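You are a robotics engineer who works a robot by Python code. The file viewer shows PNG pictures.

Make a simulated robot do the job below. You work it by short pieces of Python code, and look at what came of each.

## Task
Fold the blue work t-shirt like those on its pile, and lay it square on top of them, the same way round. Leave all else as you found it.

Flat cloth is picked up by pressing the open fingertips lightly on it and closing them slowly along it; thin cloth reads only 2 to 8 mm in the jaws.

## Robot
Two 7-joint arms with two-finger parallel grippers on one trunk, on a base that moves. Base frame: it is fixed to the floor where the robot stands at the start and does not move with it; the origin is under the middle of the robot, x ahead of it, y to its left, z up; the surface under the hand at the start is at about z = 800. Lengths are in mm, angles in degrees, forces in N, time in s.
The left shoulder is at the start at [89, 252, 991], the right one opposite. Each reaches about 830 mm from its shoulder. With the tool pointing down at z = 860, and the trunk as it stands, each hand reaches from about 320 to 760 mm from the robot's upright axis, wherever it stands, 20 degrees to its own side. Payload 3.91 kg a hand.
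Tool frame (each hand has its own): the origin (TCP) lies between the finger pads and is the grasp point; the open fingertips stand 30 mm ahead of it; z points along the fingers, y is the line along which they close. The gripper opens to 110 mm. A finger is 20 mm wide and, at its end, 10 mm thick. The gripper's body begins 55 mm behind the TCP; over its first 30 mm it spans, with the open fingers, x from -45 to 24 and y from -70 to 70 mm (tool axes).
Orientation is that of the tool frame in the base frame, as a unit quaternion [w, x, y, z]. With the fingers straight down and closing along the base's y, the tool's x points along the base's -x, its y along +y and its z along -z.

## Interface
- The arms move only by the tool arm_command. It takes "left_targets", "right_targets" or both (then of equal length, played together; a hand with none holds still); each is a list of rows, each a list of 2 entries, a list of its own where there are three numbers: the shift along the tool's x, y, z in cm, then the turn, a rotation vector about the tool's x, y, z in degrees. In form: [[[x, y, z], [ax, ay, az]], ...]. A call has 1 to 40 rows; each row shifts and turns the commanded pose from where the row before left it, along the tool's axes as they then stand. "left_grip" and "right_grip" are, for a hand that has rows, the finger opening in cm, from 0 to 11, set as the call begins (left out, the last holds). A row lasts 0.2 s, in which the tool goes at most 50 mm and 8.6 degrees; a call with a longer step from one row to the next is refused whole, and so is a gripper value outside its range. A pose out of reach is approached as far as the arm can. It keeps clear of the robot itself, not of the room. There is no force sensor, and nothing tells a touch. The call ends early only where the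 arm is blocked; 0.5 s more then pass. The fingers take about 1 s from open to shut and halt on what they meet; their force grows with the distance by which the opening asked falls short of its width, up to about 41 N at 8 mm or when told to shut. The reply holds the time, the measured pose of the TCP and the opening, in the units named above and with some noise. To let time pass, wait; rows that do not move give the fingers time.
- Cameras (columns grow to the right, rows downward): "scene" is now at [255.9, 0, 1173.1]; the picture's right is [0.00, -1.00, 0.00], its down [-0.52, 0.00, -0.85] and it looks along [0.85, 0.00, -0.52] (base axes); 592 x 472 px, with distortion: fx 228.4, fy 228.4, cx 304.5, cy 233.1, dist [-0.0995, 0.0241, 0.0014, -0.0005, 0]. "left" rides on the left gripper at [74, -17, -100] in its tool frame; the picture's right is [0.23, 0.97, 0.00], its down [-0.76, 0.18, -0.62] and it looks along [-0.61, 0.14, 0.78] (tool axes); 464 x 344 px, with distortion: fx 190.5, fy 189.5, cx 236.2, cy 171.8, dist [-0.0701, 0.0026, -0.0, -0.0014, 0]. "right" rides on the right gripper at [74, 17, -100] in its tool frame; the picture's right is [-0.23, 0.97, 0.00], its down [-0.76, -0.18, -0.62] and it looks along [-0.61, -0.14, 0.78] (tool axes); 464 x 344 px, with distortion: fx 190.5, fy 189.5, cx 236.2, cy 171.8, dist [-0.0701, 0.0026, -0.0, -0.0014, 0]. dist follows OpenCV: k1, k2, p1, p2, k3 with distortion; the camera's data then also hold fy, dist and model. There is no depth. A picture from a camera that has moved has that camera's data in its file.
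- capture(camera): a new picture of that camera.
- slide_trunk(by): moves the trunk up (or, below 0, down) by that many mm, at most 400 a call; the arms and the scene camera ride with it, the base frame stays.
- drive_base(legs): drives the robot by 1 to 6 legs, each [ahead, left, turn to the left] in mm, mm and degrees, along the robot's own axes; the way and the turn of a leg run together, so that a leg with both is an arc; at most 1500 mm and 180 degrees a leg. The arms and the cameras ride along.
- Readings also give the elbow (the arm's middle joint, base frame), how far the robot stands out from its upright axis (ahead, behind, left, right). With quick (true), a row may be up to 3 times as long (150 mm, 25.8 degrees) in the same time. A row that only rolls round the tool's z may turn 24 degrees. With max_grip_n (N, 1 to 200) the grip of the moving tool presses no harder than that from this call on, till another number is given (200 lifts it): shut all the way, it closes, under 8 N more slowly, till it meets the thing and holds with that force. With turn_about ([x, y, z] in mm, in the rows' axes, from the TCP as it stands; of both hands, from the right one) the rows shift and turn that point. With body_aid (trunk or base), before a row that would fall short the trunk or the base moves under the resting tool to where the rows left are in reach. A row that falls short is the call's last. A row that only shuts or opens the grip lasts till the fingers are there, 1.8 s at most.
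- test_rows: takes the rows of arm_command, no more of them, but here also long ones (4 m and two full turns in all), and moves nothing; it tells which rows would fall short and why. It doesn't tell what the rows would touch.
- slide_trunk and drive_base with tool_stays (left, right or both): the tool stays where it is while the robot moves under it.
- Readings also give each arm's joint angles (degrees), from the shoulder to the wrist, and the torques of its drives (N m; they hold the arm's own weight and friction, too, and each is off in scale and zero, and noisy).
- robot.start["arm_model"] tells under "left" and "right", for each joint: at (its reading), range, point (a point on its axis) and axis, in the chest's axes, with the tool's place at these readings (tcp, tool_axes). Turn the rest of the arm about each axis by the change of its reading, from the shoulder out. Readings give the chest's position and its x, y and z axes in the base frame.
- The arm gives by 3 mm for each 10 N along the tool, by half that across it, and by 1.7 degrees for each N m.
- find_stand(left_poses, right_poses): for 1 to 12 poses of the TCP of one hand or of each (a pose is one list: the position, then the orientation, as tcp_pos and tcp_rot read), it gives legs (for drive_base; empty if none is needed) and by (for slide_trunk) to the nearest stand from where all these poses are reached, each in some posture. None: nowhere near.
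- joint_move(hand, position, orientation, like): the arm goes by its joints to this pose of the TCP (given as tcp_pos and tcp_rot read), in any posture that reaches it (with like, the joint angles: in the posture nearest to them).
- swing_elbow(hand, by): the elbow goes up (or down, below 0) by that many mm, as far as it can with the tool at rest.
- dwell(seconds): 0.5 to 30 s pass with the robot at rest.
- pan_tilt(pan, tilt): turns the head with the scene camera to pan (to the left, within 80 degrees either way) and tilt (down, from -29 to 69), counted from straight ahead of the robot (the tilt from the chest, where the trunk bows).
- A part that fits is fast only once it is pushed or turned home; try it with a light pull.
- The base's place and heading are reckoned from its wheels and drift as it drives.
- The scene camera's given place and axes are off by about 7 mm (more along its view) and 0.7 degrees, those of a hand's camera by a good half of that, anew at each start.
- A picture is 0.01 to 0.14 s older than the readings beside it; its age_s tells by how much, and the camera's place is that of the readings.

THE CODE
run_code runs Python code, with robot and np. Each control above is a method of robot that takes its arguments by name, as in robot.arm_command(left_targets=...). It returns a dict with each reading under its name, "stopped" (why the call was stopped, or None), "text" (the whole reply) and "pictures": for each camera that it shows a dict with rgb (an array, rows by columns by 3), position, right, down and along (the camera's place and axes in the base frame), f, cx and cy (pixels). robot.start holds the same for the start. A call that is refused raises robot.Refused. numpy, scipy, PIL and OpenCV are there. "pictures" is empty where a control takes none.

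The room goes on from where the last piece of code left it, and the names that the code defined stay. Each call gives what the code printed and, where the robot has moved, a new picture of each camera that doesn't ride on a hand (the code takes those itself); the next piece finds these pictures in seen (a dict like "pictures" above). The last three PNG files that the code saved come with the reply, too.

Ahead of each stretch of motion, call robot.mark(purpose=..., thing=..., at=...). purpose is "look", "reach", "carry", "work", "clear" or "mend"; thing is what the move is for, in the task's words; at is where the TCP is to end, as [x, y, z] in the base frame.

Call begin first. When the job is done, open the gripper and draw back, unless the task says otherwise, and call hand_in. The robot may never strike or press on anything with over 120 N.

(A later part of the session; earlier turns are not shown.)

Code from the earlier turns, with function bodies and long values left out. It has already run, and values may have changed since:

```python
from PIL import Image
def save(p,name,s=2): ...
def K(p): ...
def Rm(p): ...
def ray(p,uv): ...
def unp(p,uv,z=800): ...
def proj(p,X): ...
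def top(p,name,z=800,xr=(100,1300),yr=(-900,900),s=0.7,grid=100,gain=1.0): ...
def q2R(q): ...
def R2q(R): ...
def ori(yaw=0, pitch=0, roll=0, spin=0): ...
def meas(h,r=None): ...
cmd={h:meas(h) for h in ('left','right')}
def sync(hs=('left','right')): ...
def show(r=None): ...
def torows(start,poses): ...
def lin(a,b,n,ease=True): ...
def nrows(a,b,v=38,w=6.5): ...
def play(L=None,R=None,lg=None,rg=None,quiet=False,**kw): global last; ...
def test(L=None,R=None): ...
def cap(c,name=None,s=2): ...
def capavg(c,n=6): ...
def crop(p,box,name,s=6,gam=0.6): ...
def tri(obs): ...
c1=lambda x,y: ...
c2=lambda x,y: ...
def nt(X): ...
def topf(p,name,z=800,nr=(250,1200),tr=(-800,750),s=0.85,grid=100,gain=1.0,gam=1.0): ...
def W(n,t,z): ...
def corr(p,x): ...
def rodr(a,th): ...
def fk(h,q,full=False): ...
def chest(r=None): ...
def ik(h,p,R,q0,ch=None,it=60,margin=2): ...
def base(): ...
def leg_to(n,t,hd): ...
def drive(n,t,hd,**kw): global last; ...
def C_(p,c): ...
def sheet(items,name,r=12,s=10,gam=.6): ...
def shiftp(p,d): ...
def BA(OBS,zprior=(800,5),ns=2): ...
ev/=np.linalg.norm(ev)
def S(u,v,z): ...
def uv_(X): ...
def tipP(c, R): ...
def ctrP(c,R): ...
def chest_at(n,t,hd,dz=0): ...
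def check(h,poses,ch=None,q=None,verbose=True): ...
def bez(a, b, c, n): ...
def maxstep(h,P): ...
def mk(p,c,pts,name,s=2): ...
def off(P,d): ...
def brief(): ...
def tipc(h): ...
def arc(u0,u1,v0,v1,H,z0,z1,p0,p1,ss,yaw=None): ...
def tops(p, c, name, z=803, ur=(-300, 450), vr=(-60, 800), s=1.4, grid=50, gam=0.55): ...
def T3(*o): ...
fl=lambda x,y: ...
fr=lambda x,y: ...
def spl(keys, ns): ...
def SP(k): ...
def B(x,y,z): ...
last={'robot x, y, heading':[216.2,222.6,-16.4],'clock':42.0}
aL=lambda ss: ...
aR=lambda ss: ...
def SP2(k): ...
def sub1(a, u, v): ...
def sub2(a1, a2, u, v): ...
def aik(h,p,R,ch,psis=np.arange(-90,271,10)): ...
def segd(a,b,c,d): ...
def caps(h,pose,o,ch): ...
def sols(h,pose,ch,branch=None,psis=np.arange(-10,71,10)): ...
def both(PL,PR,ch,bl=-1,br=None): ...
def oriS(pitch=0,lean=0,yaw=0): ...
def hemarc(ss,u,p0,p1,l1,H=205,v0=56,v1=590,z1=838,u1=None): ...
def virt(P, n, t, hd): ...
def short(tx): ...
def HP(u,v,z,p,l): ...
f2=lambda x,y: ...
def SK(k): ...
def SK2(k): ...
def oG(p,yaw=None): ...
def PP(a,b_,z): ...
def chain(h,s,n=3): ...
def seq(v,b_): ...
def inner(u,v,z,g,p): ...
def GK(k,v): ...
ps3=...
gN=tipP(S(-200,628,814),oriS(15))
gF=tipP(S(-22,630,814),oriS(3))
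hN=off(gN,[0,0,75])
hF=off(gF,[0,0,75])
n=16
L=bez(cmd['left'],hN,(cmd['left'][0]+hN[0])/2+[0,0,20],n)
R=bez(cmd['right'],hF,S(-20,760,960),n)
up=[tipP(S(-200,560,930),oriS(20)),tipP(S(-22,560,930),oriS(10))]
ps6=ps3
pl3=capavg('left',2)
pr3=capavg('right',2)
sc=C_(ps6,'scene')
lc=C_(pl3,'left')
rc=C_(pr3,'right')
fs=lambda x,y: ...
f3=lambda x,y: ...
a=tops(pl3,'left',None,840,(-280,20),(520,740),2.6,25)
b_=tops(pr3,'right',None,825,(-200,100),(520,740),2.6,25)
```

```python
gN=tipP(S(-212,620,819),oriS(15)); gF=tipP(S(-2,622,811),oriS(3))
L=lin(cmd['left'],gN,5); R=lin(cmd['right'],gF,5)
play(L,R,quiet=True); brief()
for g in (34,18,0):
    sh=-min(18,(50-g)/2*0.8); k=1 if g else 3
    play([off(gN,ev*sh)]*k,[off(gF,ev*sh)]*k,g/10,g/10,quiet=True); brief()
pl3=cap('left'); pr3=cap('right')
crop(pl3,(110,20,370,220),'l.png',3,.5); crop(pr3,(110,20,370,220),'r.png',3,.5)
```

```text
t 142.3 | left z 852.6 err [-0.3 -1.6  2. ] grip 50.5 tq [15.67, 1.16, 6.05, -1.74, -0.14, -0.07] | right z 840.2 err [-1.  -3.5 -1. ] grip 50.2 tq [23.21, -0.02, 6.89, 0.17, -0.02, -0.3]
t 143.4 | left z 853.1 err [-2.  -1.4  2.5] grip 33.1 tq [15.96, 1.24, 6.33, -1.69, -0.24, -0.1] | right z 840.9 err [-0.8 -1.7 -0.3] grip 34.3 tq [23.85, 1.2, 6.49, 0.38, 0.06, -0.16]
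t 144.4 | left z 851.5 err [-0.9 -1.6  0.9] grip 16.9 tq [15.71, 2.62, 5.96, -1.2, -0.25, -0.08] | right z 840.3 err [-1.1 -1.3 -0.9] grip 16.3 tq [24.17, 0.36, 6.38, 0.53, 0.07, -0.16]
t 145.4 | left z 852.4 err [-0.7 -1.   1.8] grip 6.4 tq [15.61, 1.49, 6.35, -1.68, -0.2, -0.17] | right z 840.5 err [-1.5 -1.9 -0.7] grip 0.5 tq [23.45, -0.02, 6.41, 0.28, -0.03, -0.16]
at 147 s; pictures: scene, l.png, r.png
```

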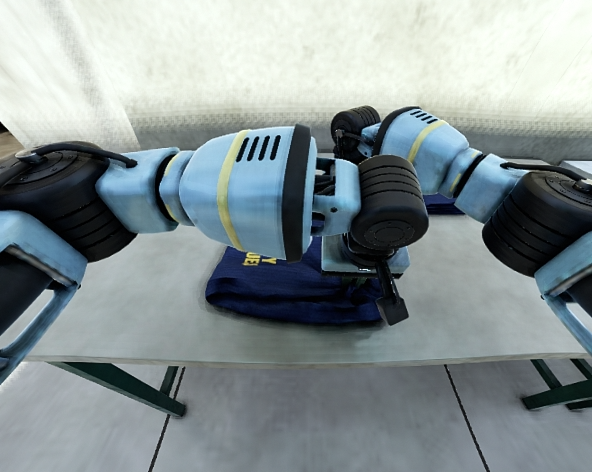

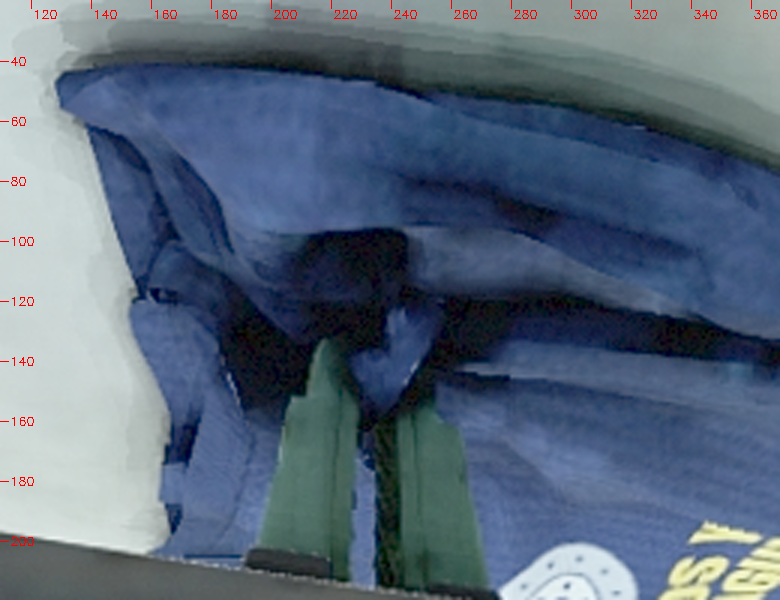

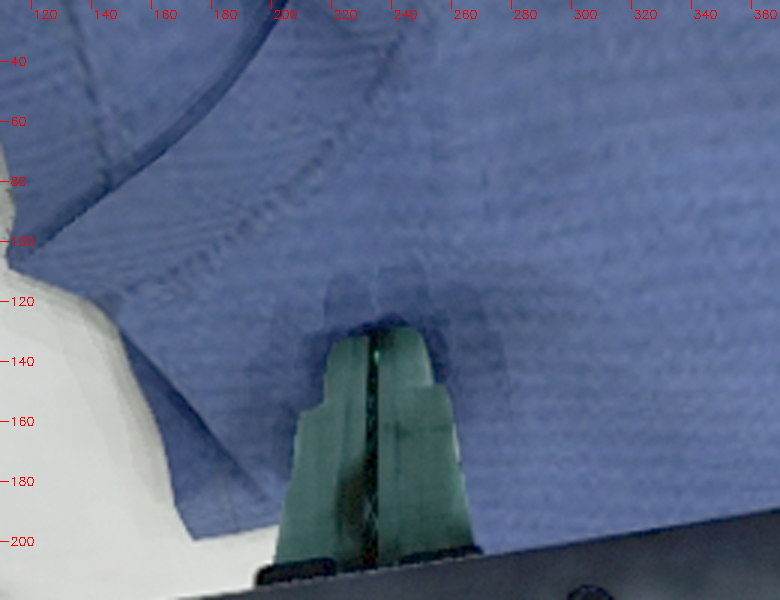

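```python
gF=tipP(S(-2,626,803.5),oriS(3))
play(R=[off(gF,[0,0,12])]*3+[off(gF,[0,0,4]),off(gF,[0,0,-1])],rg=4.2,quiet=True); brief()
```

```text
t 148.5 | left z 852.6 err [-1. -1.  2.] grip 6.4 tq [16.37, 1.58, 6.23, -1.13, -0.16, -0.14] | right z 835.2 err [-2.3 -2.   2.5] grip 41.4 tq [20.49, 0.01, 5.43, 0.44, 0.25, -0.08]
at 148 s; pictures: scene
```

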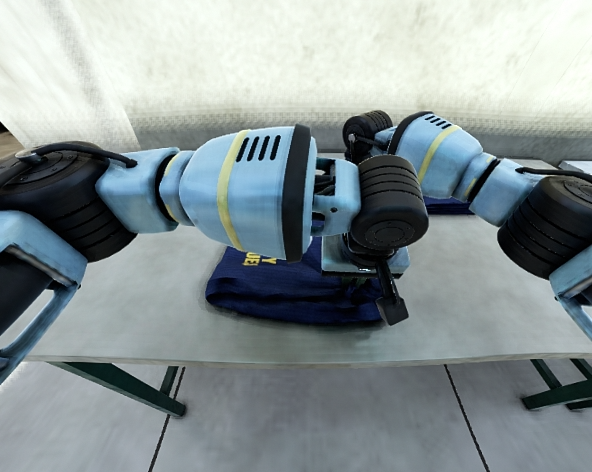

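```python
for g in (27,13,0):
    sh=-min(16,(42-g)/2*0.8); k=1 if g else 3
    play(R=[off(gF,ev*sh+[0,0,-0.3])]*k,rg=g/10,quiet=True); brief()
print(tipc('left'),tipc('right'))
tL=HP(-206,565,915,18,0); tR=HP(-2,570,915,8,0)
if last['right_grip_width']>1.5:
    play(bez(cmd['left'],tL,cmd['left'][0]+[0,0,60],7),bez(cmd['right'],tR,cmd['right'][0]+[0,0,65],7),quiet=True); brief()
pl3=cap('left'); pr3=cap('right'); ps3=capavg('scene',2)
crop(pl3,(0,0,464,230),'l.png',2,.5); crop(pr3,(0,0,464,230),'r.png',2,.5); crop(ps3,(190,170,450,340),'s.png',4,.45)
```

```text
t 149.3 | left z 852.8 err [-1.2 -1.   2.2] grip 6.4 tq [16.0, 1.76, 6.18, -1.46, -0.2, -0.1] | right z 834.7 err [-1.5 -3.9  1.3] grip 26.4 tq [21.2, -0.49, 5.79, 0.6, 0.16, -0.35]
t 150.2 | left z 852.8 err [-1.1 -0.9  2.2] grip 6.4 tq [15.74, 1.7, 5.95, -1.67, -0.2, -0.08] | right z 835.1 err [-1.8 -0.9  1.7] grip 12.9 tq [21.55, -0.39, 5.71, 0.49, 0.15, -0.24]
t 151.1 | left z 852.8 err [-1.2 -1.   2.2] grip 6.4 tq [15.84, 1.58, 6.23, -1.52, -0.19, -0.12] | right z 835.8 err [-0.9 -0.9  2.4] grip 5.5 tq [21.34, 0.09, 5.85, 0.87, 0.2, -0.4]
[-203.   603.3  823.8] [  2.8 611.2 805.8]
t 153.1 | left z 943.3 err [-1.  -1.5 -0.2] grip 6.4 tq [15.18, 3.37, 6.07, -2.41, -0.31, -0.04] | right z 942.5 err [-2.3 -0.6 -2.2] grip 5.5 tq [23.43, 1.26, 5.83, -0.08, -0.16, -0.28]
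at 154 s; pictures: scene, l.png, r.png, s.png
```

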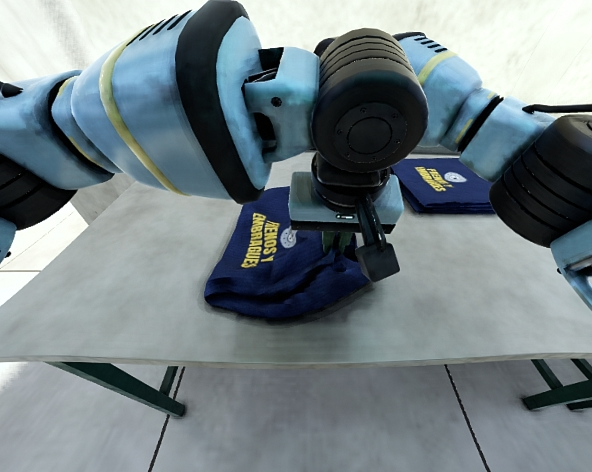

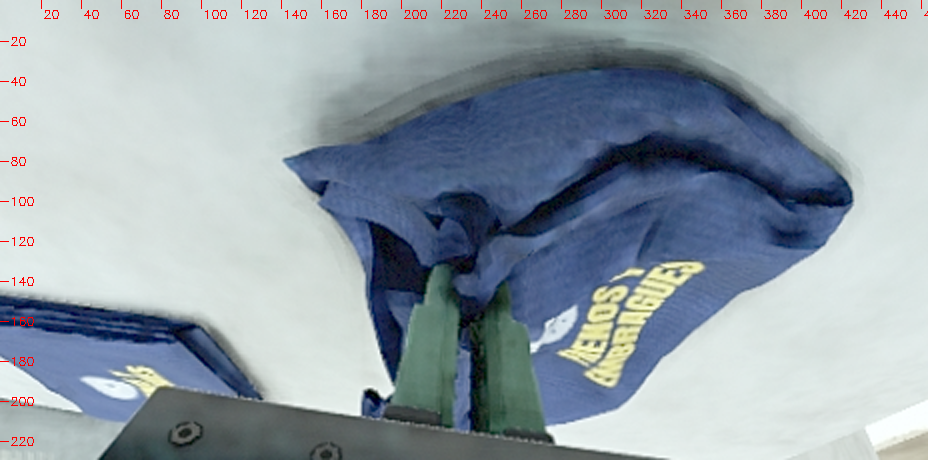

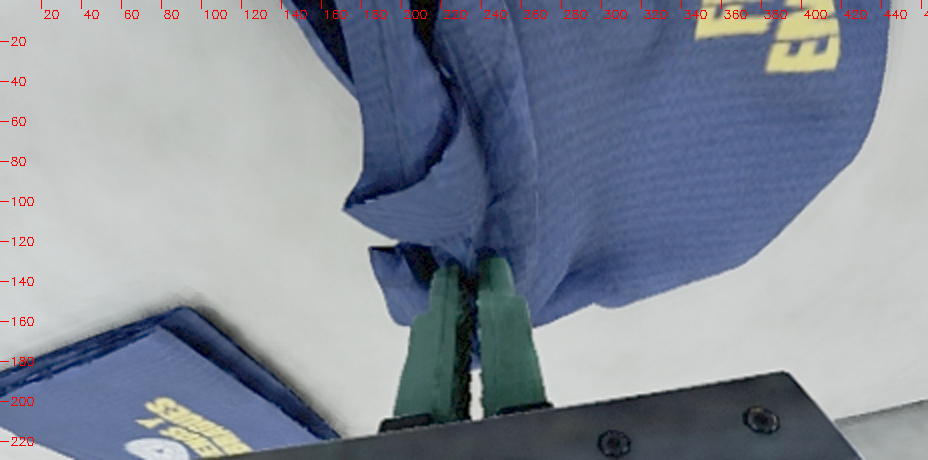

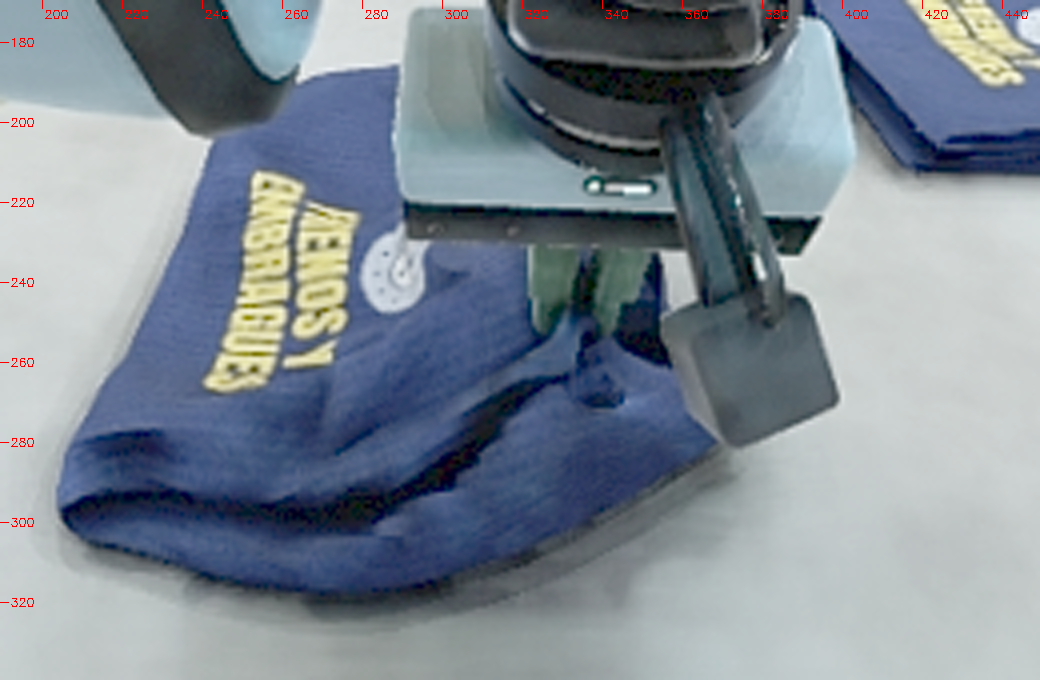

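```python
b0=nt([base()[0],base()[1],0])[0]; hd=base()[2]
def stand_v(dv):
    p=nt(np.array([base()[0],base()[1],0])+ev*dv)[0]; return (p[0],p[1],hd)
st1=stand_v(-170); st2=stand_v(-340)
Ls=[HP(-206,525,1045,28,0),virt(HP(-206,350,960,22,-12),*st1),virt(HP(-206,150,850,15,-35),*st2)]
Rs=[HP(-2,530,1045,25,0),virt(HP(-2,355,960,18,-10),*st1),virt(HP(-2,155,850,15,-15),*st2)]
print(st1,st2); print(test(chain('left',Ls,5),chain('right',Rs,5)))
```

```text
(np.float64(8.5), np.float64(286.6), np.float64(-16.1)) (np.float64(16.1), np.float64(456.4), np.float64(-16.1))
right hand would fall short: row 12, 13, 14, 15, 16 (row 12: the arm would meet the robot's body; short by 17.0 mm and 1.0 degrees; no clear posture reaches the last pose from here; it does with the base 0.0 mm ahead and 100.0 to the left; it does with the tool turned by [27.0, -10.0, 8.0] degrees about the base axes; with body_aid the robot looks for a place from which the rows are in reach)
at 154 s; pictures: scene
```

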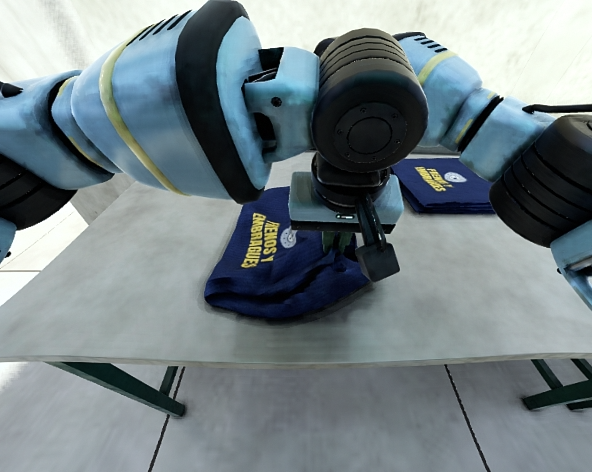

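```python
p=cap('scene','s.png')
pl=cap('left','l.png'); pr=cap('right','r.png')
```

```text
at 154 s; pictures: s.png, l.png, r.png
```

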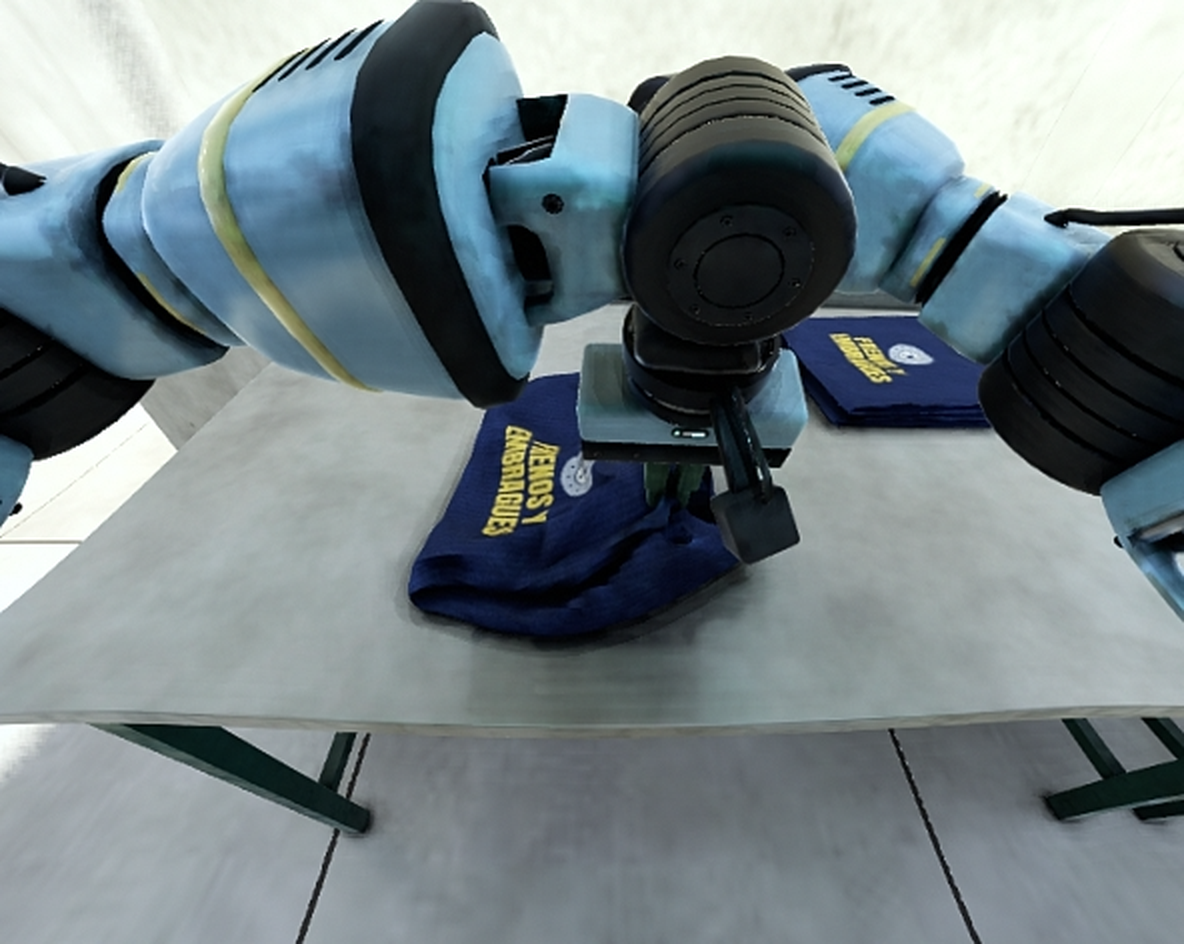

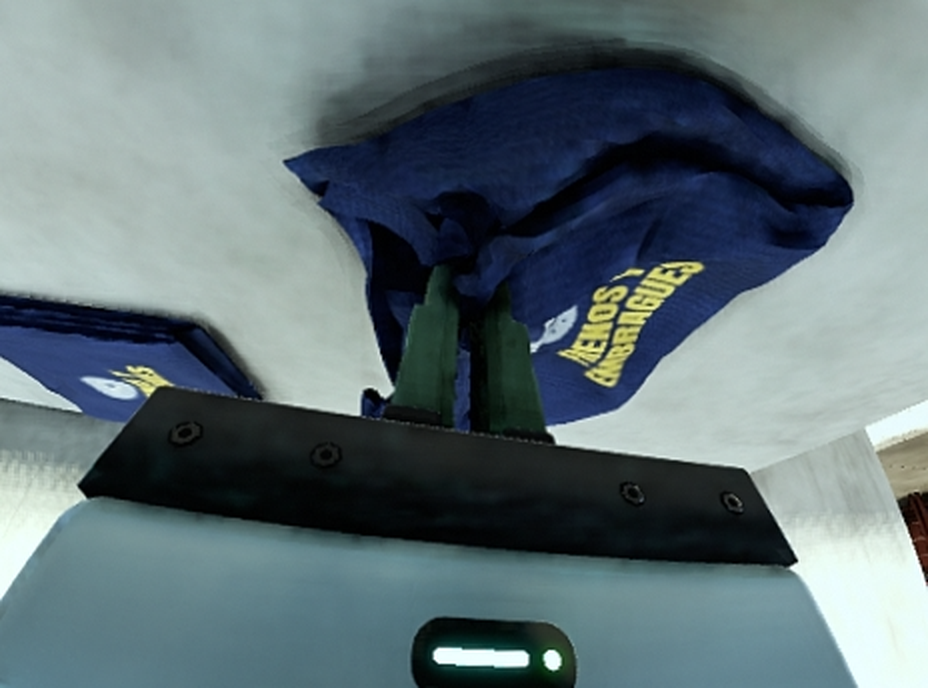

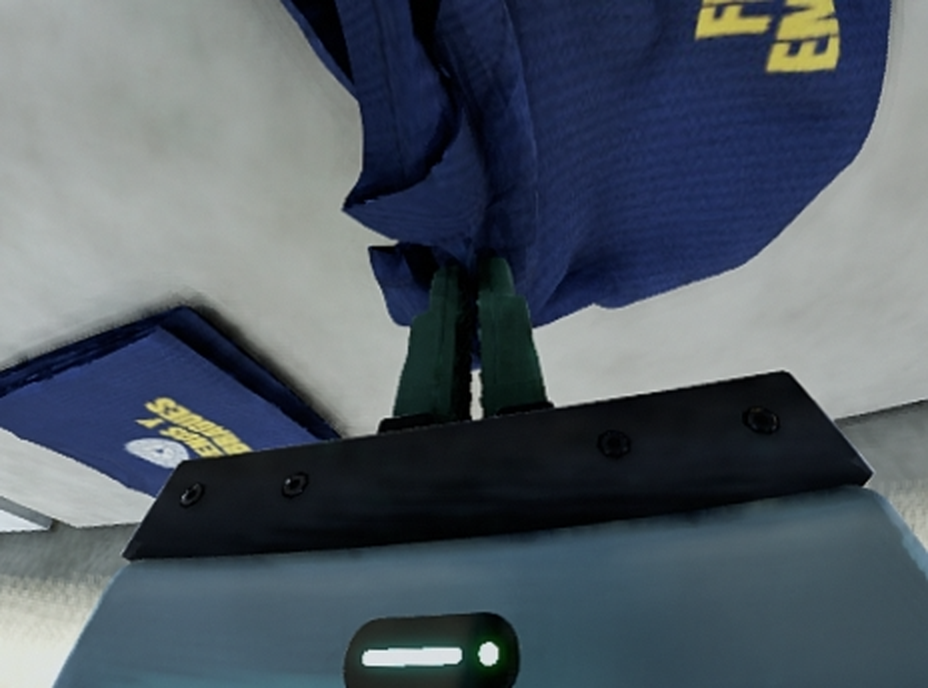

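```python
show(); print(hd, tipc('left'),tipc('right'))
for dv in (-170,-250,-340,-420,-450):
    print(dv, stand_v(dv))
# stand coordinates in shirt frame
print(uv_([base()[0],base()[1],0]))
st1=stand_v(-170); st2=stand_v(-420)
for nm,st,(v,z,pl_,pr_,l) in [('a',stand_v(0),(525,1045,28,25,0)),('b',st1,(355,1045,28,25,0)),('c',st1,(330,980,22,15,0)),('d',st2,(130,850,12,8,0)),('e',stand_v(-380),(130,850,12,8,0)),('f',stand_v(-380),(130,850,12,8,15))]:
    ch=chest_at(*st)
    print(nm,both(HP(-206,v,z,pl_,l),HP(-2,v+5,z,pr_,l),ch))
```

```text
t 153.1 stopped None base [34.6, 111.5, -16.1] chest [103.4, 89.0, 1005.7] out [712.0, 321.0, 327.0, 316.0] trunk [-253.0, 261.0]
  left [471.3 -59.  943.3] err [-1.  -1.5 -0.2] rot err 0.2 grip 6.4 q [142.5, 8.6, -84.1, 102.0, 89.8, -95.0, 90.3] elb [503.2, 255.3, 1089.6] tq [15.18, 3.37, 6.07, -2.41, -0.31, -0.04, 0.04]
  right [ 665.6 -132.2  942.5] err [-2.3 -0.6 -2.2] rot err 0.2 grip 5.5 q [137.6, 3.8, -84.5, 48.0, -91.8, 97.0, -132.7] elb [361.8, -242.7, 1062.0] tq [23.43, 1.26, 5.83, -0.08, -0.16, -0.28, 0.22]
-16.1 [-206.4  566.7  914.8] [ -3.8 571.4 912.8]
-170 (np.float64(8.5), np.float64(286.6), np.float64(-16.1))
-250 (np.float64(12.1), np.float64(366.5), np.float64(-16.1))
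-340 (np.float64(16.1), np.float64(456.4), np.float64(-16.1))
-420 (np.float64(19.7), np.float64(536.3), np.float64(-16.1))
-450 (np.float64(21.1), np.float64(566.3), np.float64(-16.1))
[[-684.2  550.7    0. ]]
a (np.float64(6.2), 12, array([163.,  15., -86., 102., 100., -93.,  85.]), array([ 163.,   -3., -116.,   47.,  -63.,   81., -132.]))
b (np.float64(6.2), 12, array([163.,  15., -86., 102., 100., -93.,  85.]), array([ 163.,   -3., -116.,   47.,  -63.,   81., -132.]))
c (np.float64(8.5), 17, array([160.,  20., -92., 108., 101., -87.,  85.]), array([ 156.,  -13., -128.,   31.,  -47.,   84., -140.]))
d (np.float64(20.8), 42, array([ 148.,   10., -100.,  103.,   97.,  -79.,   88.]), array([ 133.,    3.,  -88.,   50.,  -93.,   91., -130.]))
e (np.float64(17.6), 36, array([132.,  18., -84., 109.,  86., -95.,  87.]), array([133.,  -5., -87.,  39.,  86., -91.,  47.]))
f (np.float64(21.1), 42, array([ 147.,    8., -100.,  101.,   96.,  -94.,   89.]), array([ 128.,    6.,  -78.,   53.,  -92.,   84., -131.]))
at 154 s; pictures: none, as the robot has not moved
```

```python
def pair(keys,ns,du=(-206,-2),dv=(0,5)):
    # keys: (du,v,z,pitchL,pitchR,lean)
    K=spl(keys,ns)
    return [HP(du[0]+k[0],k[1]+dv[0],k[2],k[3],k[5]) for k in K],[HP(du[1]+k[0],k[1]+dv[1],k[2],k[4],k[5]) for k in K]
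for top_ in [(15,640,1105,35,30,-10),(25,630,1110,38,32,-10),(15,600,1110,35,30,0)]:
    L,R=pair([(0,565,915,18,8,0),(8,590,1010,26,20,-5),top_],[4,5])
    print(top_,test(L,R)[:500])
    # continue the way down, as seen from this stand (ride left by d)
    d=top_[1]-410
    L2,R2=pair([top_,(top_[0],345+d,1060,32,26,5),(15,290+d,985,24,18,12),(15,520,925,18,10,15)],[3,3,3])
    print('  down',test(L+L2,R+R2)[:700])
```

```text
(15, 640, 1105, 35, 30, -10) left hand would fall short: row 8, 9 (row 8: the arm would meet the robot's body; short by 18.0 mm and 2.0 degrees; the last pose is in reach with the trunk moved by 50.0 mm; with body_aid the robot looks for a place from which the rows are in reach)
  down left hand would fall short: row 8, 9 (row 8: the arm would meet the robot's body; short by 18.0 mm and 2.0 degrees; another posture of the arm reaches the last pose; with body_aid the robot looks for a place from which the rows are in reach)
(25, 630, 1110, 38, 32, -10) left hand would fall short: row 8, 9 (row 8: the arm would meet the robot's body; short by 16.0 mm and 2.0 degrees; the last pose is in reach with the trunk moved by 50.0 mm; with body_aid the robot looks for a place from which the rows are in reach)
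  down left hand would fall short: row 8, 9 (row 8: the arm would meet the robot's body; short by 16.0 mm and 2.0 degrees; another posture of the arm reaches the last pose; with body_aid the robot looks for a place from which the rows are in reach)
(15, 600, 1110, 35, 30, 0) left hand would fall short: row 8, 9 (row 8: the arm would meet the robot's body; short by 20.0 mm and 2.0 degrees; the last pose is in reach with the trunk moved by 50.0 mm; with body_aid the robot looks for a place from which the rows are in reach)
  down left hand would fall short: row 8, 9 (row 8: the arm would meet the robot's body; short by 20.0 mm and 2.0 degrees; another posture of the arm reaches the last pose; with body_aid the robot looks for a place from which the rows are in reach)
at 154 s; pictures: scene
```

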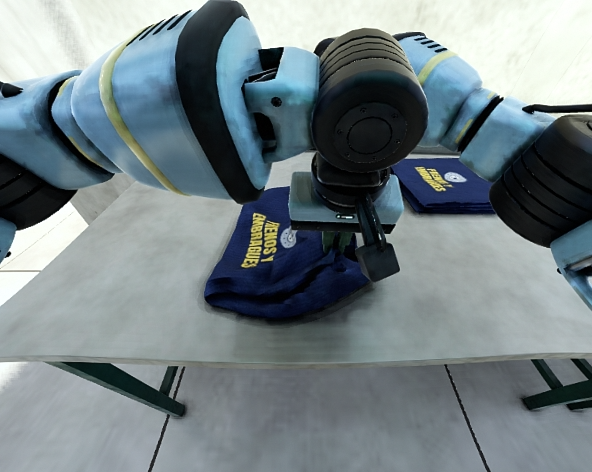

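```python
top_=(20,640,1080,36,30,-8)
L,R=pair([(0,565,915,18,8,0),(8,590,1000,26,20,-4),top_],[4,5])
t=test(L,R); print(t[:400])
if 'short' not in t:
    robot.mark(purpose='mend',thing='blue work t-shirt',at=list(map(float,L[-1][0])))
    play(L,R)
    print(tipc('left'),tipc('right'))
    p=cap('scene','s.png'); pl=cap('left','l.png'); pr=cap('right','r.png')
```

```text
left hand would fall short: row 9 (row 9: the arm would meet the robot's body; short by 10.0 mm and 1.0 degrees; the last pose is in reach with the trunk moved by 50.0 mm; with body_aid the robot looks for a place from which the rows are in reach)
at 154 s; pictures: scene
```

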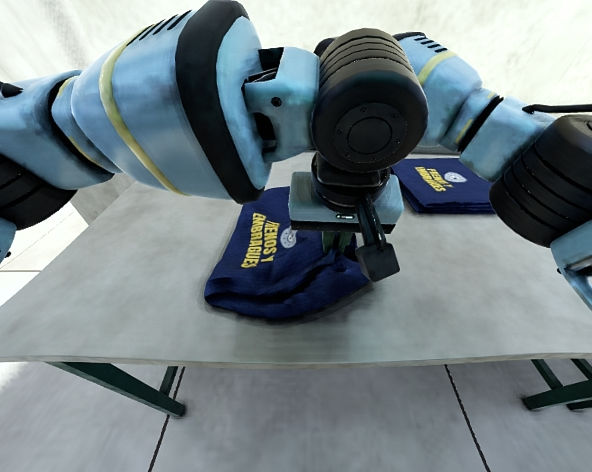

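```python
for top_ in [(40,640,1080,36,30,-8),(40,640,1080,28,24,-8),(30,640,1080,45,38,-8),(50,630,1080,32,30,-8),(30,640,1080,25,22,-15),(30,640,1075,30,30,0)]:
    L,R=pair([(0,565,915,18,8,0),(top_[0]*.4,590,1000,26,20,top_[5]/2),top_],[4,5])
    t=test(L,R); print(top_,t[:200])
```

```text
(40, 640, 1080, 36, 30, -8) every row is in reach
(40, 640, 1080, 28, 24, -8) every row is in reach
(30, 640, 1080, 45, 38, -8) left hand would fall short: row 9 (row 9: the arm would meet the robot's body; short by 7.0 mm and 2.0 degrees; the last pose is in reach with the trunk moved by 50.0 mm; with body_aid the robot looks
(50, 630, 1080, 32, 30, -8) every row is in reach
(30, 640, 1080, 25, 22, -15) left hand would fall short: row 9 (row 9: the arm would meet the other arm; short by 11.0 mm and 1.0 degrees; another posture of the arm reaches the last pose; with body_aid the robot looks for a plac
(30, 640, 1075, 30, 30, 0) every row is in reach
at 154 s; pictures: scene
```

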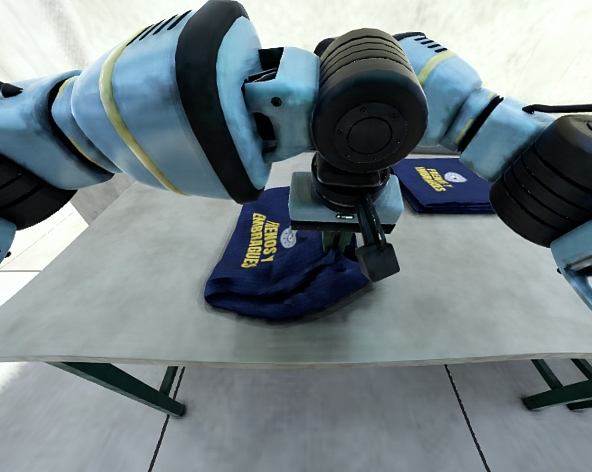

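```python
top_=(40,640,1080,30,26,-5)
L,R=pair([(0,565,915,18,8,0),(16,590,1000,25,19,-3),top_],[4,5])
t=test(L,R); print(t[:400])
if 'short' not in t:
    robot.mark(purpose='mend',thing='blue work t-shirt',at=list(map(float,L[-1][0])))
    play(L,R)
    print(tipc('left'),tipc('right'))
    p=cap('scene','s.png'); pl=cap('left','l.png'); pr=cap('right','r.png')
```

```text
every row is in reach
t 156.0 stopped None base [34.6, 111.5, -16.1] chest [103.4, 89.2, 1006.2] out [727.0, 321.0, 311.0, 330.0] trunk [-253.0, 261.0]
  left [ 482.4 -138.1 1106.7] err [ 1.8 -0.9  0.8] rot err 0.1 grip 6.4 q [157.1, -4.1, -76.5, 75.4, 89.1, -96.6, 77.0] elb [441.3, 196.2, 1168.8] tq [15.25, 6.65, 5.46, -3.39, -0.59, 0.24, 0.01]
  right [ 672.8 -212.7 1103.6] err [-0.4 -2.5 -3.3] rot err 0.3 grip 5.4 q [152.2, 6.4, -85.4, 41.4, -98.6, 97.2, -142.8] elb [330.7, -245.7, 1140.7] tq [23.27, 1.42, 4.81, -1.1, -0.4, -0.38, 0.21]
[-164.   640.4 1080.8] [  38.4  647.7 1076.7]
at 158 s; pictures: scene, s.png, l.png, r.png
```

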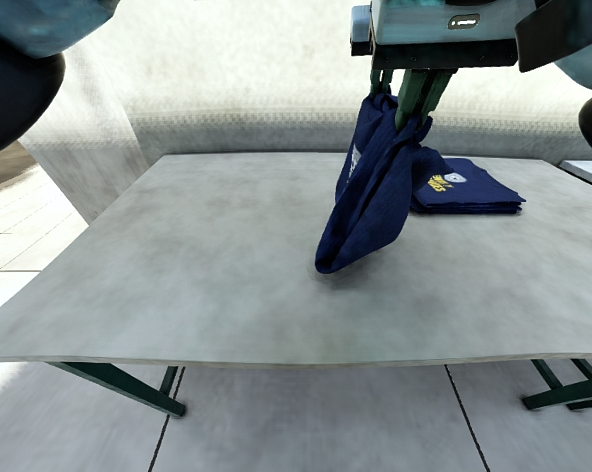

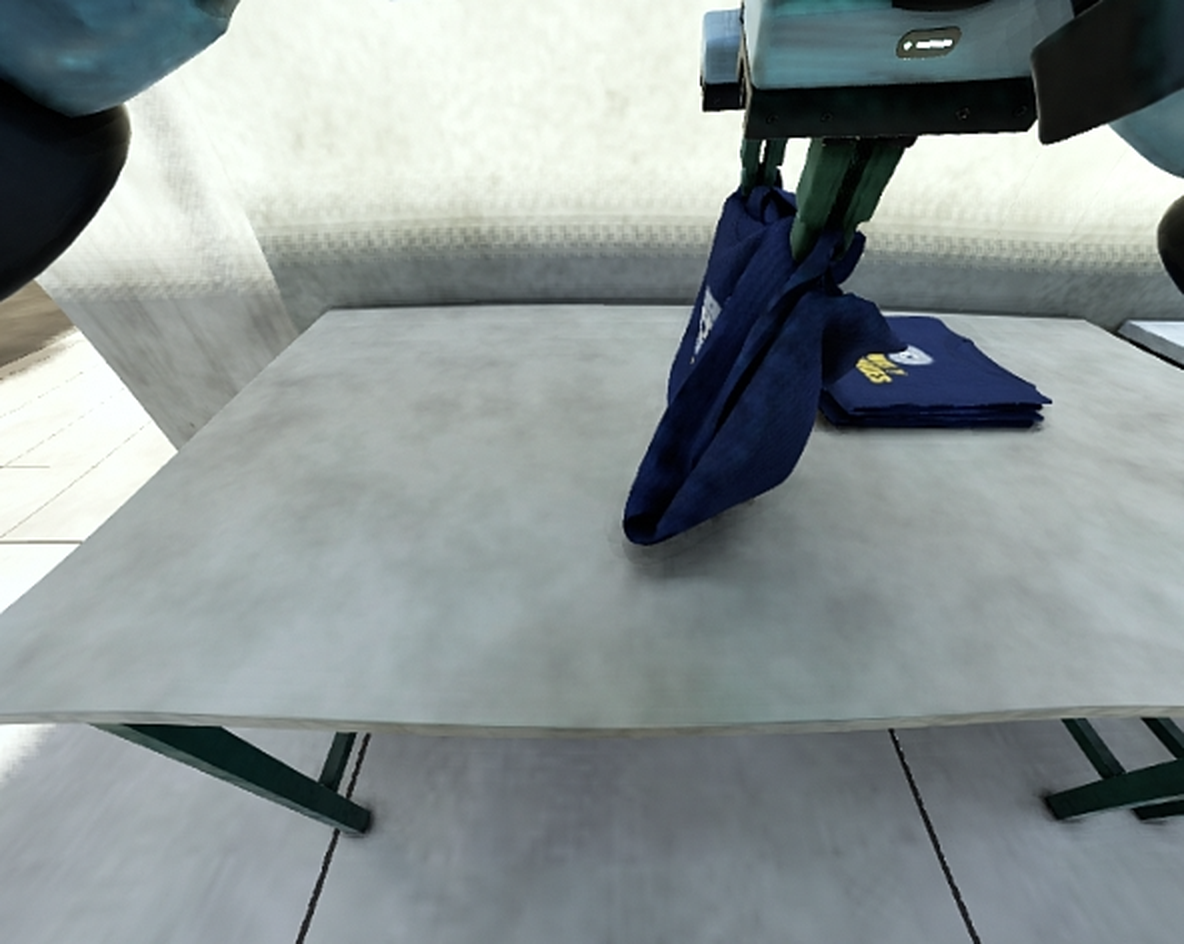

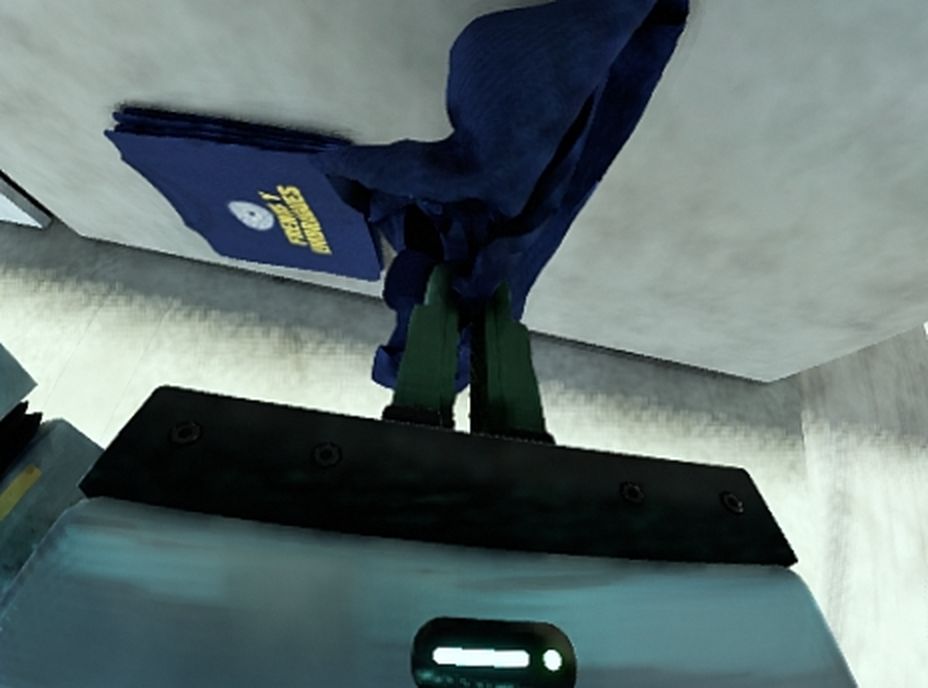

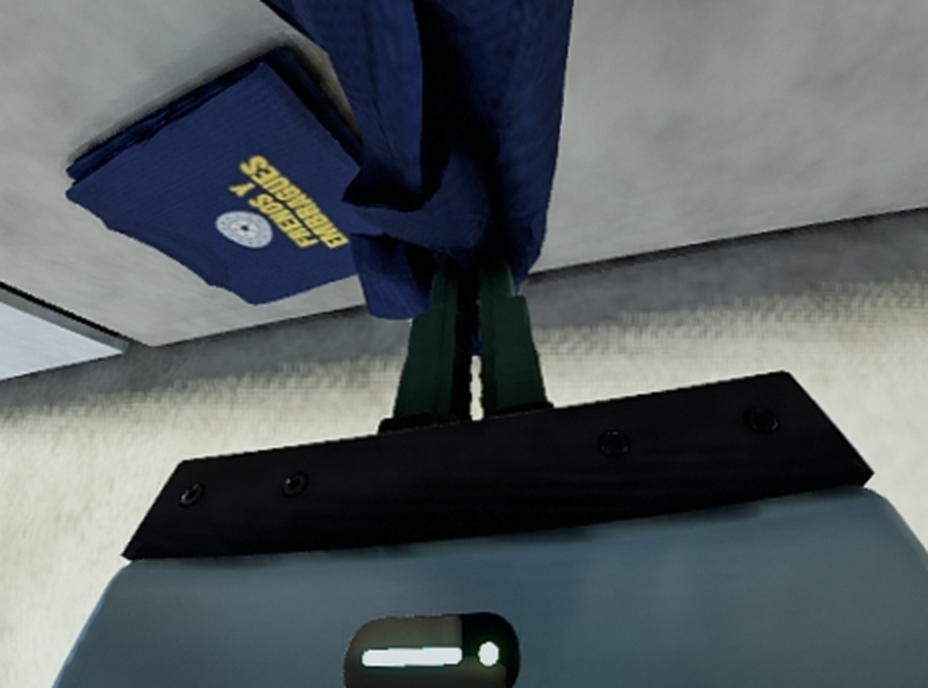

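```python
def ray_u(p,c,px,u):
    q=C_(p,c); a=unp(q,px,800); a=np.array(a).reshape(-1); o=q['position']
    A=uv_(a)[0]; Oo=uv_(o)[0]; s=(u-Oo[0])/(A[0]-Oo[0]); return (Oo+s*(A-Oo)).round()
p=capavg('scene'); crop(p,(280,60,470,310),'c.png',4)
for u in (-230,-200,-170): print(ray_u(p,'scene',(323,272),u))
```

```text
[-230.  555.  888.]
[-200.  557.  850.]
[-170.  560.  812.]
at 158 s; pictures: c.png
```

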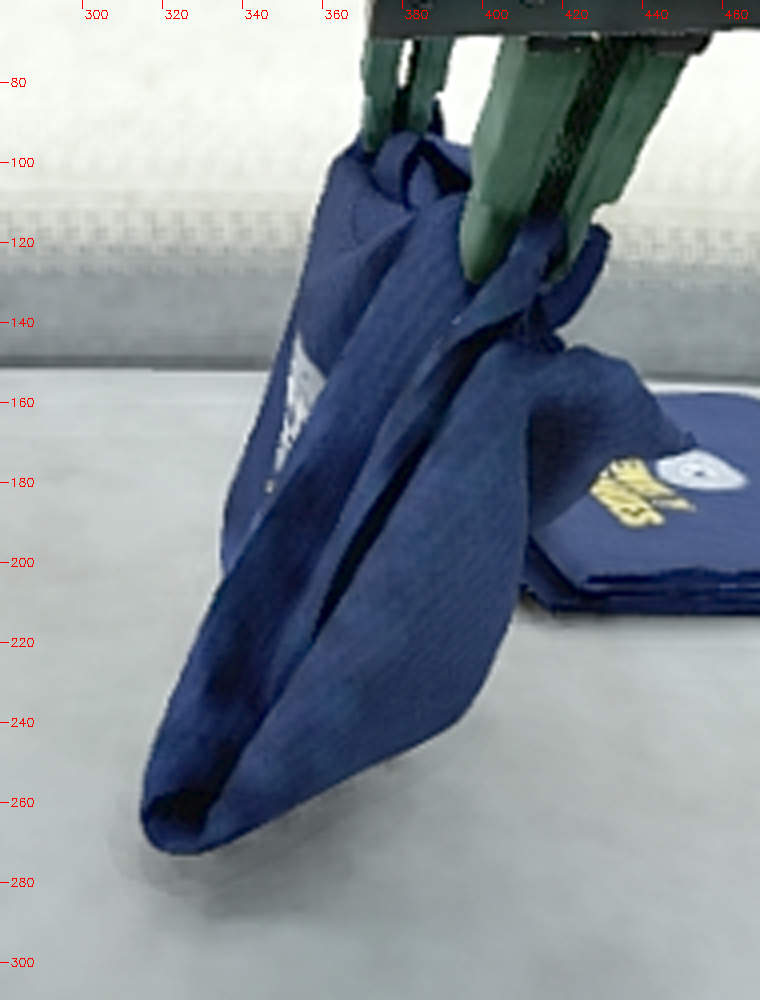

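```python
st=stand_v(-310)
robot.mark(purpose='mend',thing='blue work t-shirt',at=list(map(float,S(-166,330,1105))))
drive(*st); sync()
print(tipc('left'),tipc('right'))
p=cap('scene','s.png')
for fin in [(25,125,850,12,8,20),(25,125,850,12,8,10),(25,125,850,12,8,0)]:
    L,R=pair([(40,330,1080,30,26,-5),(35,235,1005,24,20,fin[5]*.4),(28,160,915,17,13,fin[5]*.8),fin],[4,4,3])
    print(fin,test(L,R)[:400])
```

```text
leg [17.7, 309.5, 0.0] took 5.0 base nt [[ 13.6 430.8   0. ]] -16.3
t 161.0 stopped None base [137.5, 408.5, -16.3] chest [209.9, 388.3, 1006.4] out [726.0, 321.0, 311.0, 328.0] trunk [-253.0, 261.0]
  left [ 590.5  162.9 1108. ] err [7.8 4.6 2.1] rot err 0.7 grip 6.4 q [157.0, -4.1, -76.5, 75.5, 89.1, -96.6, 77.1] elb [549.2, 497.0, 1170.4] tq [14.95, 6.53, 5.1, -3.54, -0.48, 0.16, 0.03]
  right [ 781.2   90.  1105.4] err [ 6.3  5.4 -1.5] rot err 0.4 grip 5.4 q [152.2, 6.3, -85.4, 41.3, -98.6, 97.3, -142.7] elb [441.2, 51.9, 1143.4] tq [22.49, 2.12, 5.13, -0.63, -0.34, -0.54, 0.23]
[-161.9  320.6 1082.1] [  40.3  326.1 1078.5]
(25, 125, 850, 12, 8, 20) every row is in reach
(25, 125, 850, 12, 8, 10) right hand would fall short: row 8, 9, 10, 11 (row 8: the arm would meet the robot's body; short by 15.0 mm and 1.0 degrees; no clear posture reaches the last pose from here; it does with the base 100.0 mm ahead and 0.0 to the left; it does with the tool turned by [13.0, -27.0, -1.0] degrees about the base axes; with body_aid the robot looks for a place from which the rows are in reach)
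(25, 125, 850, 12, 8, 0) right hand would fall short: row 6, 7, 8, 9, 10, 11 (row 6: the arm would meet the robot's body; short by 16.0 mm and 1.0 degrees; no clear posture reaches the last pose from here; it does with the base 100.0 mm ahead and 0.0 to the left; it does with the tool turned by [13.0, -27.0, 3.0] degrees about the base axes; with body_aid the robot looks for a place from which the rows are in reach)
at 163 s; pictures: scene, s.png
```

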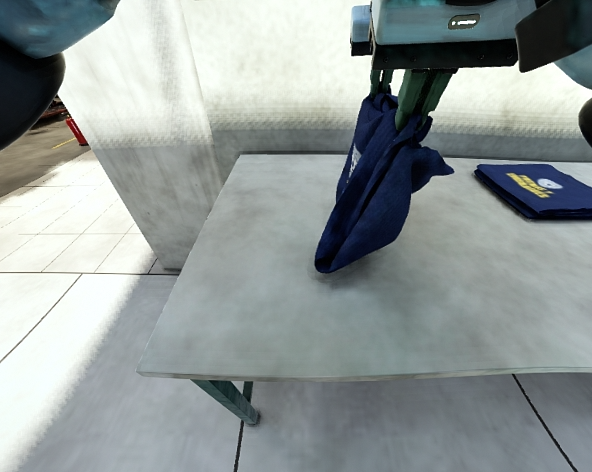

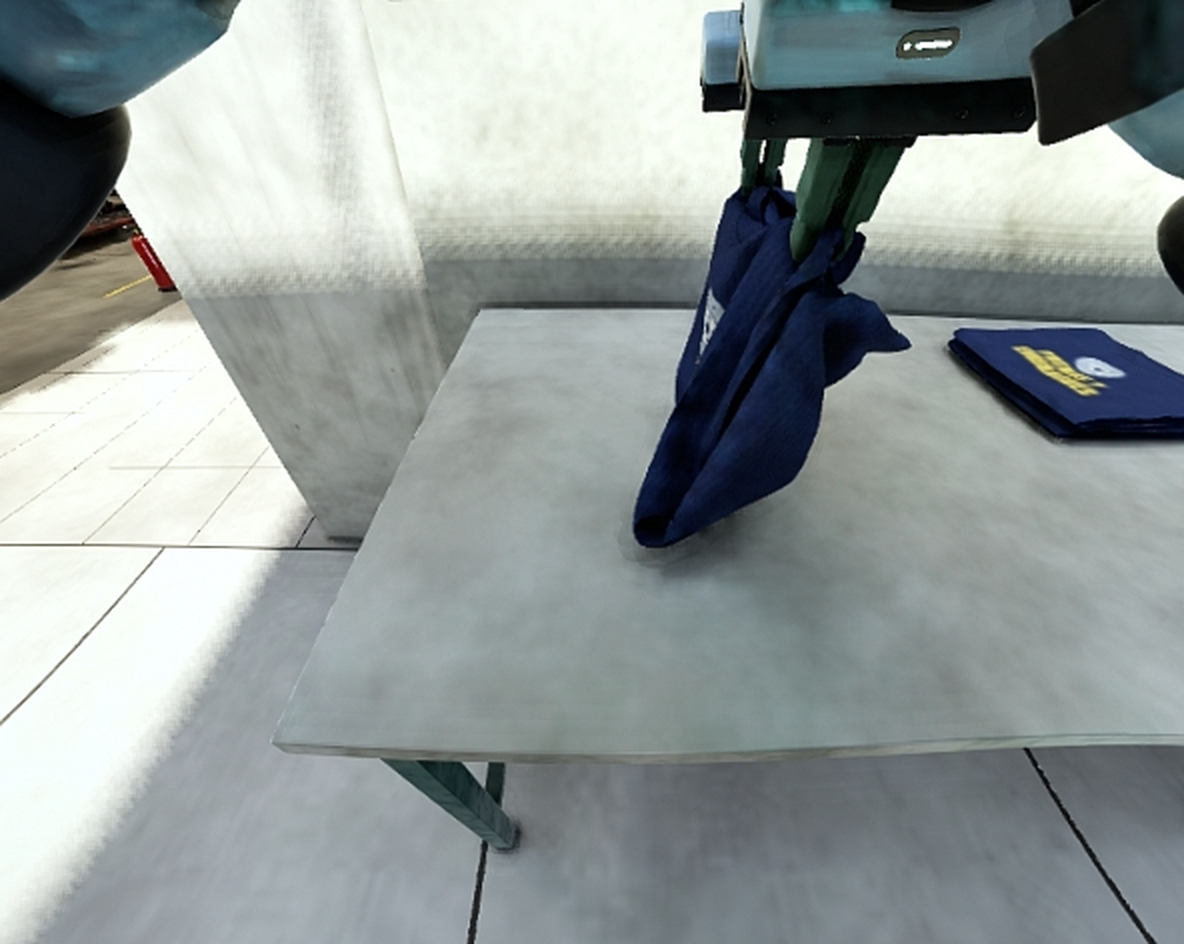

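```python
def pair2(keys,ns,du=(-206,-2),dv=(0,5)):
    # keys: (du,v,z,pitchL,pitchR,leanL,leanR)
    K=spl(keys,ns)
    return [HP(du[0]+k[0],k[1]+dv[0],k[2],k[3],k[5]) for k in K],[HP(du[1]+k[0],k[1]+dv[1],k[2],k[4],k[6]) for k in K]
k0=(44,321,1081,30,26,-5,-5)
for vr,ll,lr in [(420,-25,-10),(420,-25,0),(440,-30,-10),(400,-20,-10)]:
  for vf,lf in [(95,28),(80,30)]:
    keys=[k0,(44,vr,1072,28,24,ll,lr),(42,vr-25,1042,26,22,ll+3,lr),(40,vr-110,1048,26,22,-8,-3),(35,(vr-110+vf)/2,1005,22,18,10,12),(28,vf+25,915,17,13,lf-8,lf-4),(25,vf,855,12,8,lf-8,lf)]
    L,R=pair2(keys,[4,2,3,4,4,3])
    print(vr,ll,lr,vf,lf,maxstep(L) if False else '',test(L,R)[:260])
```

```text
420 -25 -10 95 28  right hand would fall short: row 20 (row 20: the arm would meet the robot's body; short by 7.0 mm and 1.0 degrees; no clear posture reaches the last pose from here; it does with the base 100.0 mm ahead and 0.0 to the left; it does with the tool turned by [15.0
420 -25 -10 80 30  right hand would fall short: row 19, 20 (row 19: the arm would meet the robot's body; short by 21.0 mm and 2.0 degrees; no clear posture reaches the last pose from here; it does with the base 100.0 mm ahead and 0.0 to the left; it does with the tool turned by 
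420 -25 0 95 28  right hand would fall short: row 20 (row 20: the arm would meet the robot's body; short by 7.0 mm and 1.0 degrees; no clear posture reaches the last pose from here; it does with the base 100.0 mm ahead and 0.0 to the left; it does with the tool turned by [15.0
420 -25 0 80 30  right hand would fall short: row 19, 20 (row 19: the arm would meet the robot's body; short by 21.0 mm and 2.0 degrees; no clear posture reaches the last pose from here; it does with the base 100.0 mm ahead and 0.0 to the left; it does with the tool turned by 
440 -30 -10 95 28  every row is in reach
440 -30 -10 80 30  right hand would fall short: row 18, 19, 20 (row 18: the arm would meet the robot's body; short by 5.0 mm and 0.0 degrees; no clear posture reaches the last pose from here; it does with the base 100.0 mm ahead and 0.0 to the left; it does with the tool turned 
400 -20 -10 95 28  right hand would fall short: row 20 (row 20: the arm would meet the robot's body; short by 5.0 mm and 1.0 degrees; no clear posture reaches the last pose from here; it does with the base 100.0 mm ahead and 0.0 to the left; it does with the tool turned by [15.0
400 -20 -10 80 30  right hand would fall short: row 19, 20 (row 19: the arm would meet the robot's body; short by 20.0 mm and 2.0 degrees; no clear posture reaches the last pose from here; it does with the base 100.0 mm ahead and 0.0 to the left; it does with the tool turned by
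at 163 s; pictures: scene
```

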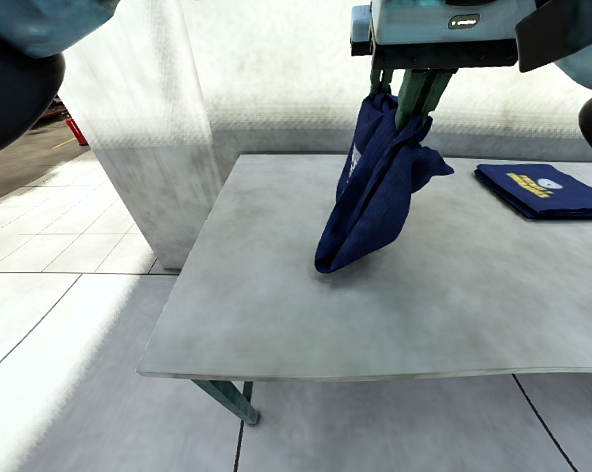

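```python
vr,ll,lr,vf,lf=440,-30,-10,100,28
keys=[k0,(44,vr,1072,28,24,ll,lr),(42,vr-25,1042,26,22,ll+3,lr),(40,vr-110,1045,26,22,-8,-3),(35,(vr-110+vf)/2,1005,22,18,10,12),(28,vf+25,915,17,13,lf-8,lf-4),(25,vf,855,12,8,lf-8,lf)]
L,R=pair2(keys,[5,3,3,4,4,3])
print(test(L,R)[:200])
robot.mark(purpose='mend',thing='blue work t-shirt',at=list(map(float,L[-1][0])))
play(L[:13],R[:13])
print(tipc('left'),tipc('right'))
p=cap('scene','s.png'); pl=cap('left','l.png'); pr=cap('right','r.png')
```

```text
every row is in reach
t 165.7 stopped None base [137.4, 408.2, -16.3] chest [210.4, 387.2, 1006.5] out [726.0, 321.0, 310.0, 323.0] trunk [-253.0, 261.0]
  left [ 601.2  206.4 1060. ] err [-0.9 -1.1  0.8] rot err 0.5 grip 6.2 q [154.3, 1.3, -80.8, 83.8, 92.4, -99.9, 79.8] elb [570.1, 523.8, 1160.2] tq [15.71, 4.94, 5.12, -3.63, -0.32, -0.19, -0.02]
  right [ 793.7  132.  1060.8] err [-0.7 -1.4  0.9] rot err 0.1 grip 5.4 q [147.1, 4.7, -81.5, 41.0, -93.9, 94.0, -140.8] elb [457.2, 56.7, 1117.1] tq [22.34, 1.97, 5.52, 0.01, -0.19, -0.62, 0.21]
[-168.6  272.4 1032.8] [  35.7  277.5 1032.8]
at 167 s; pictures: scene, s.png, l.png, r.png
```

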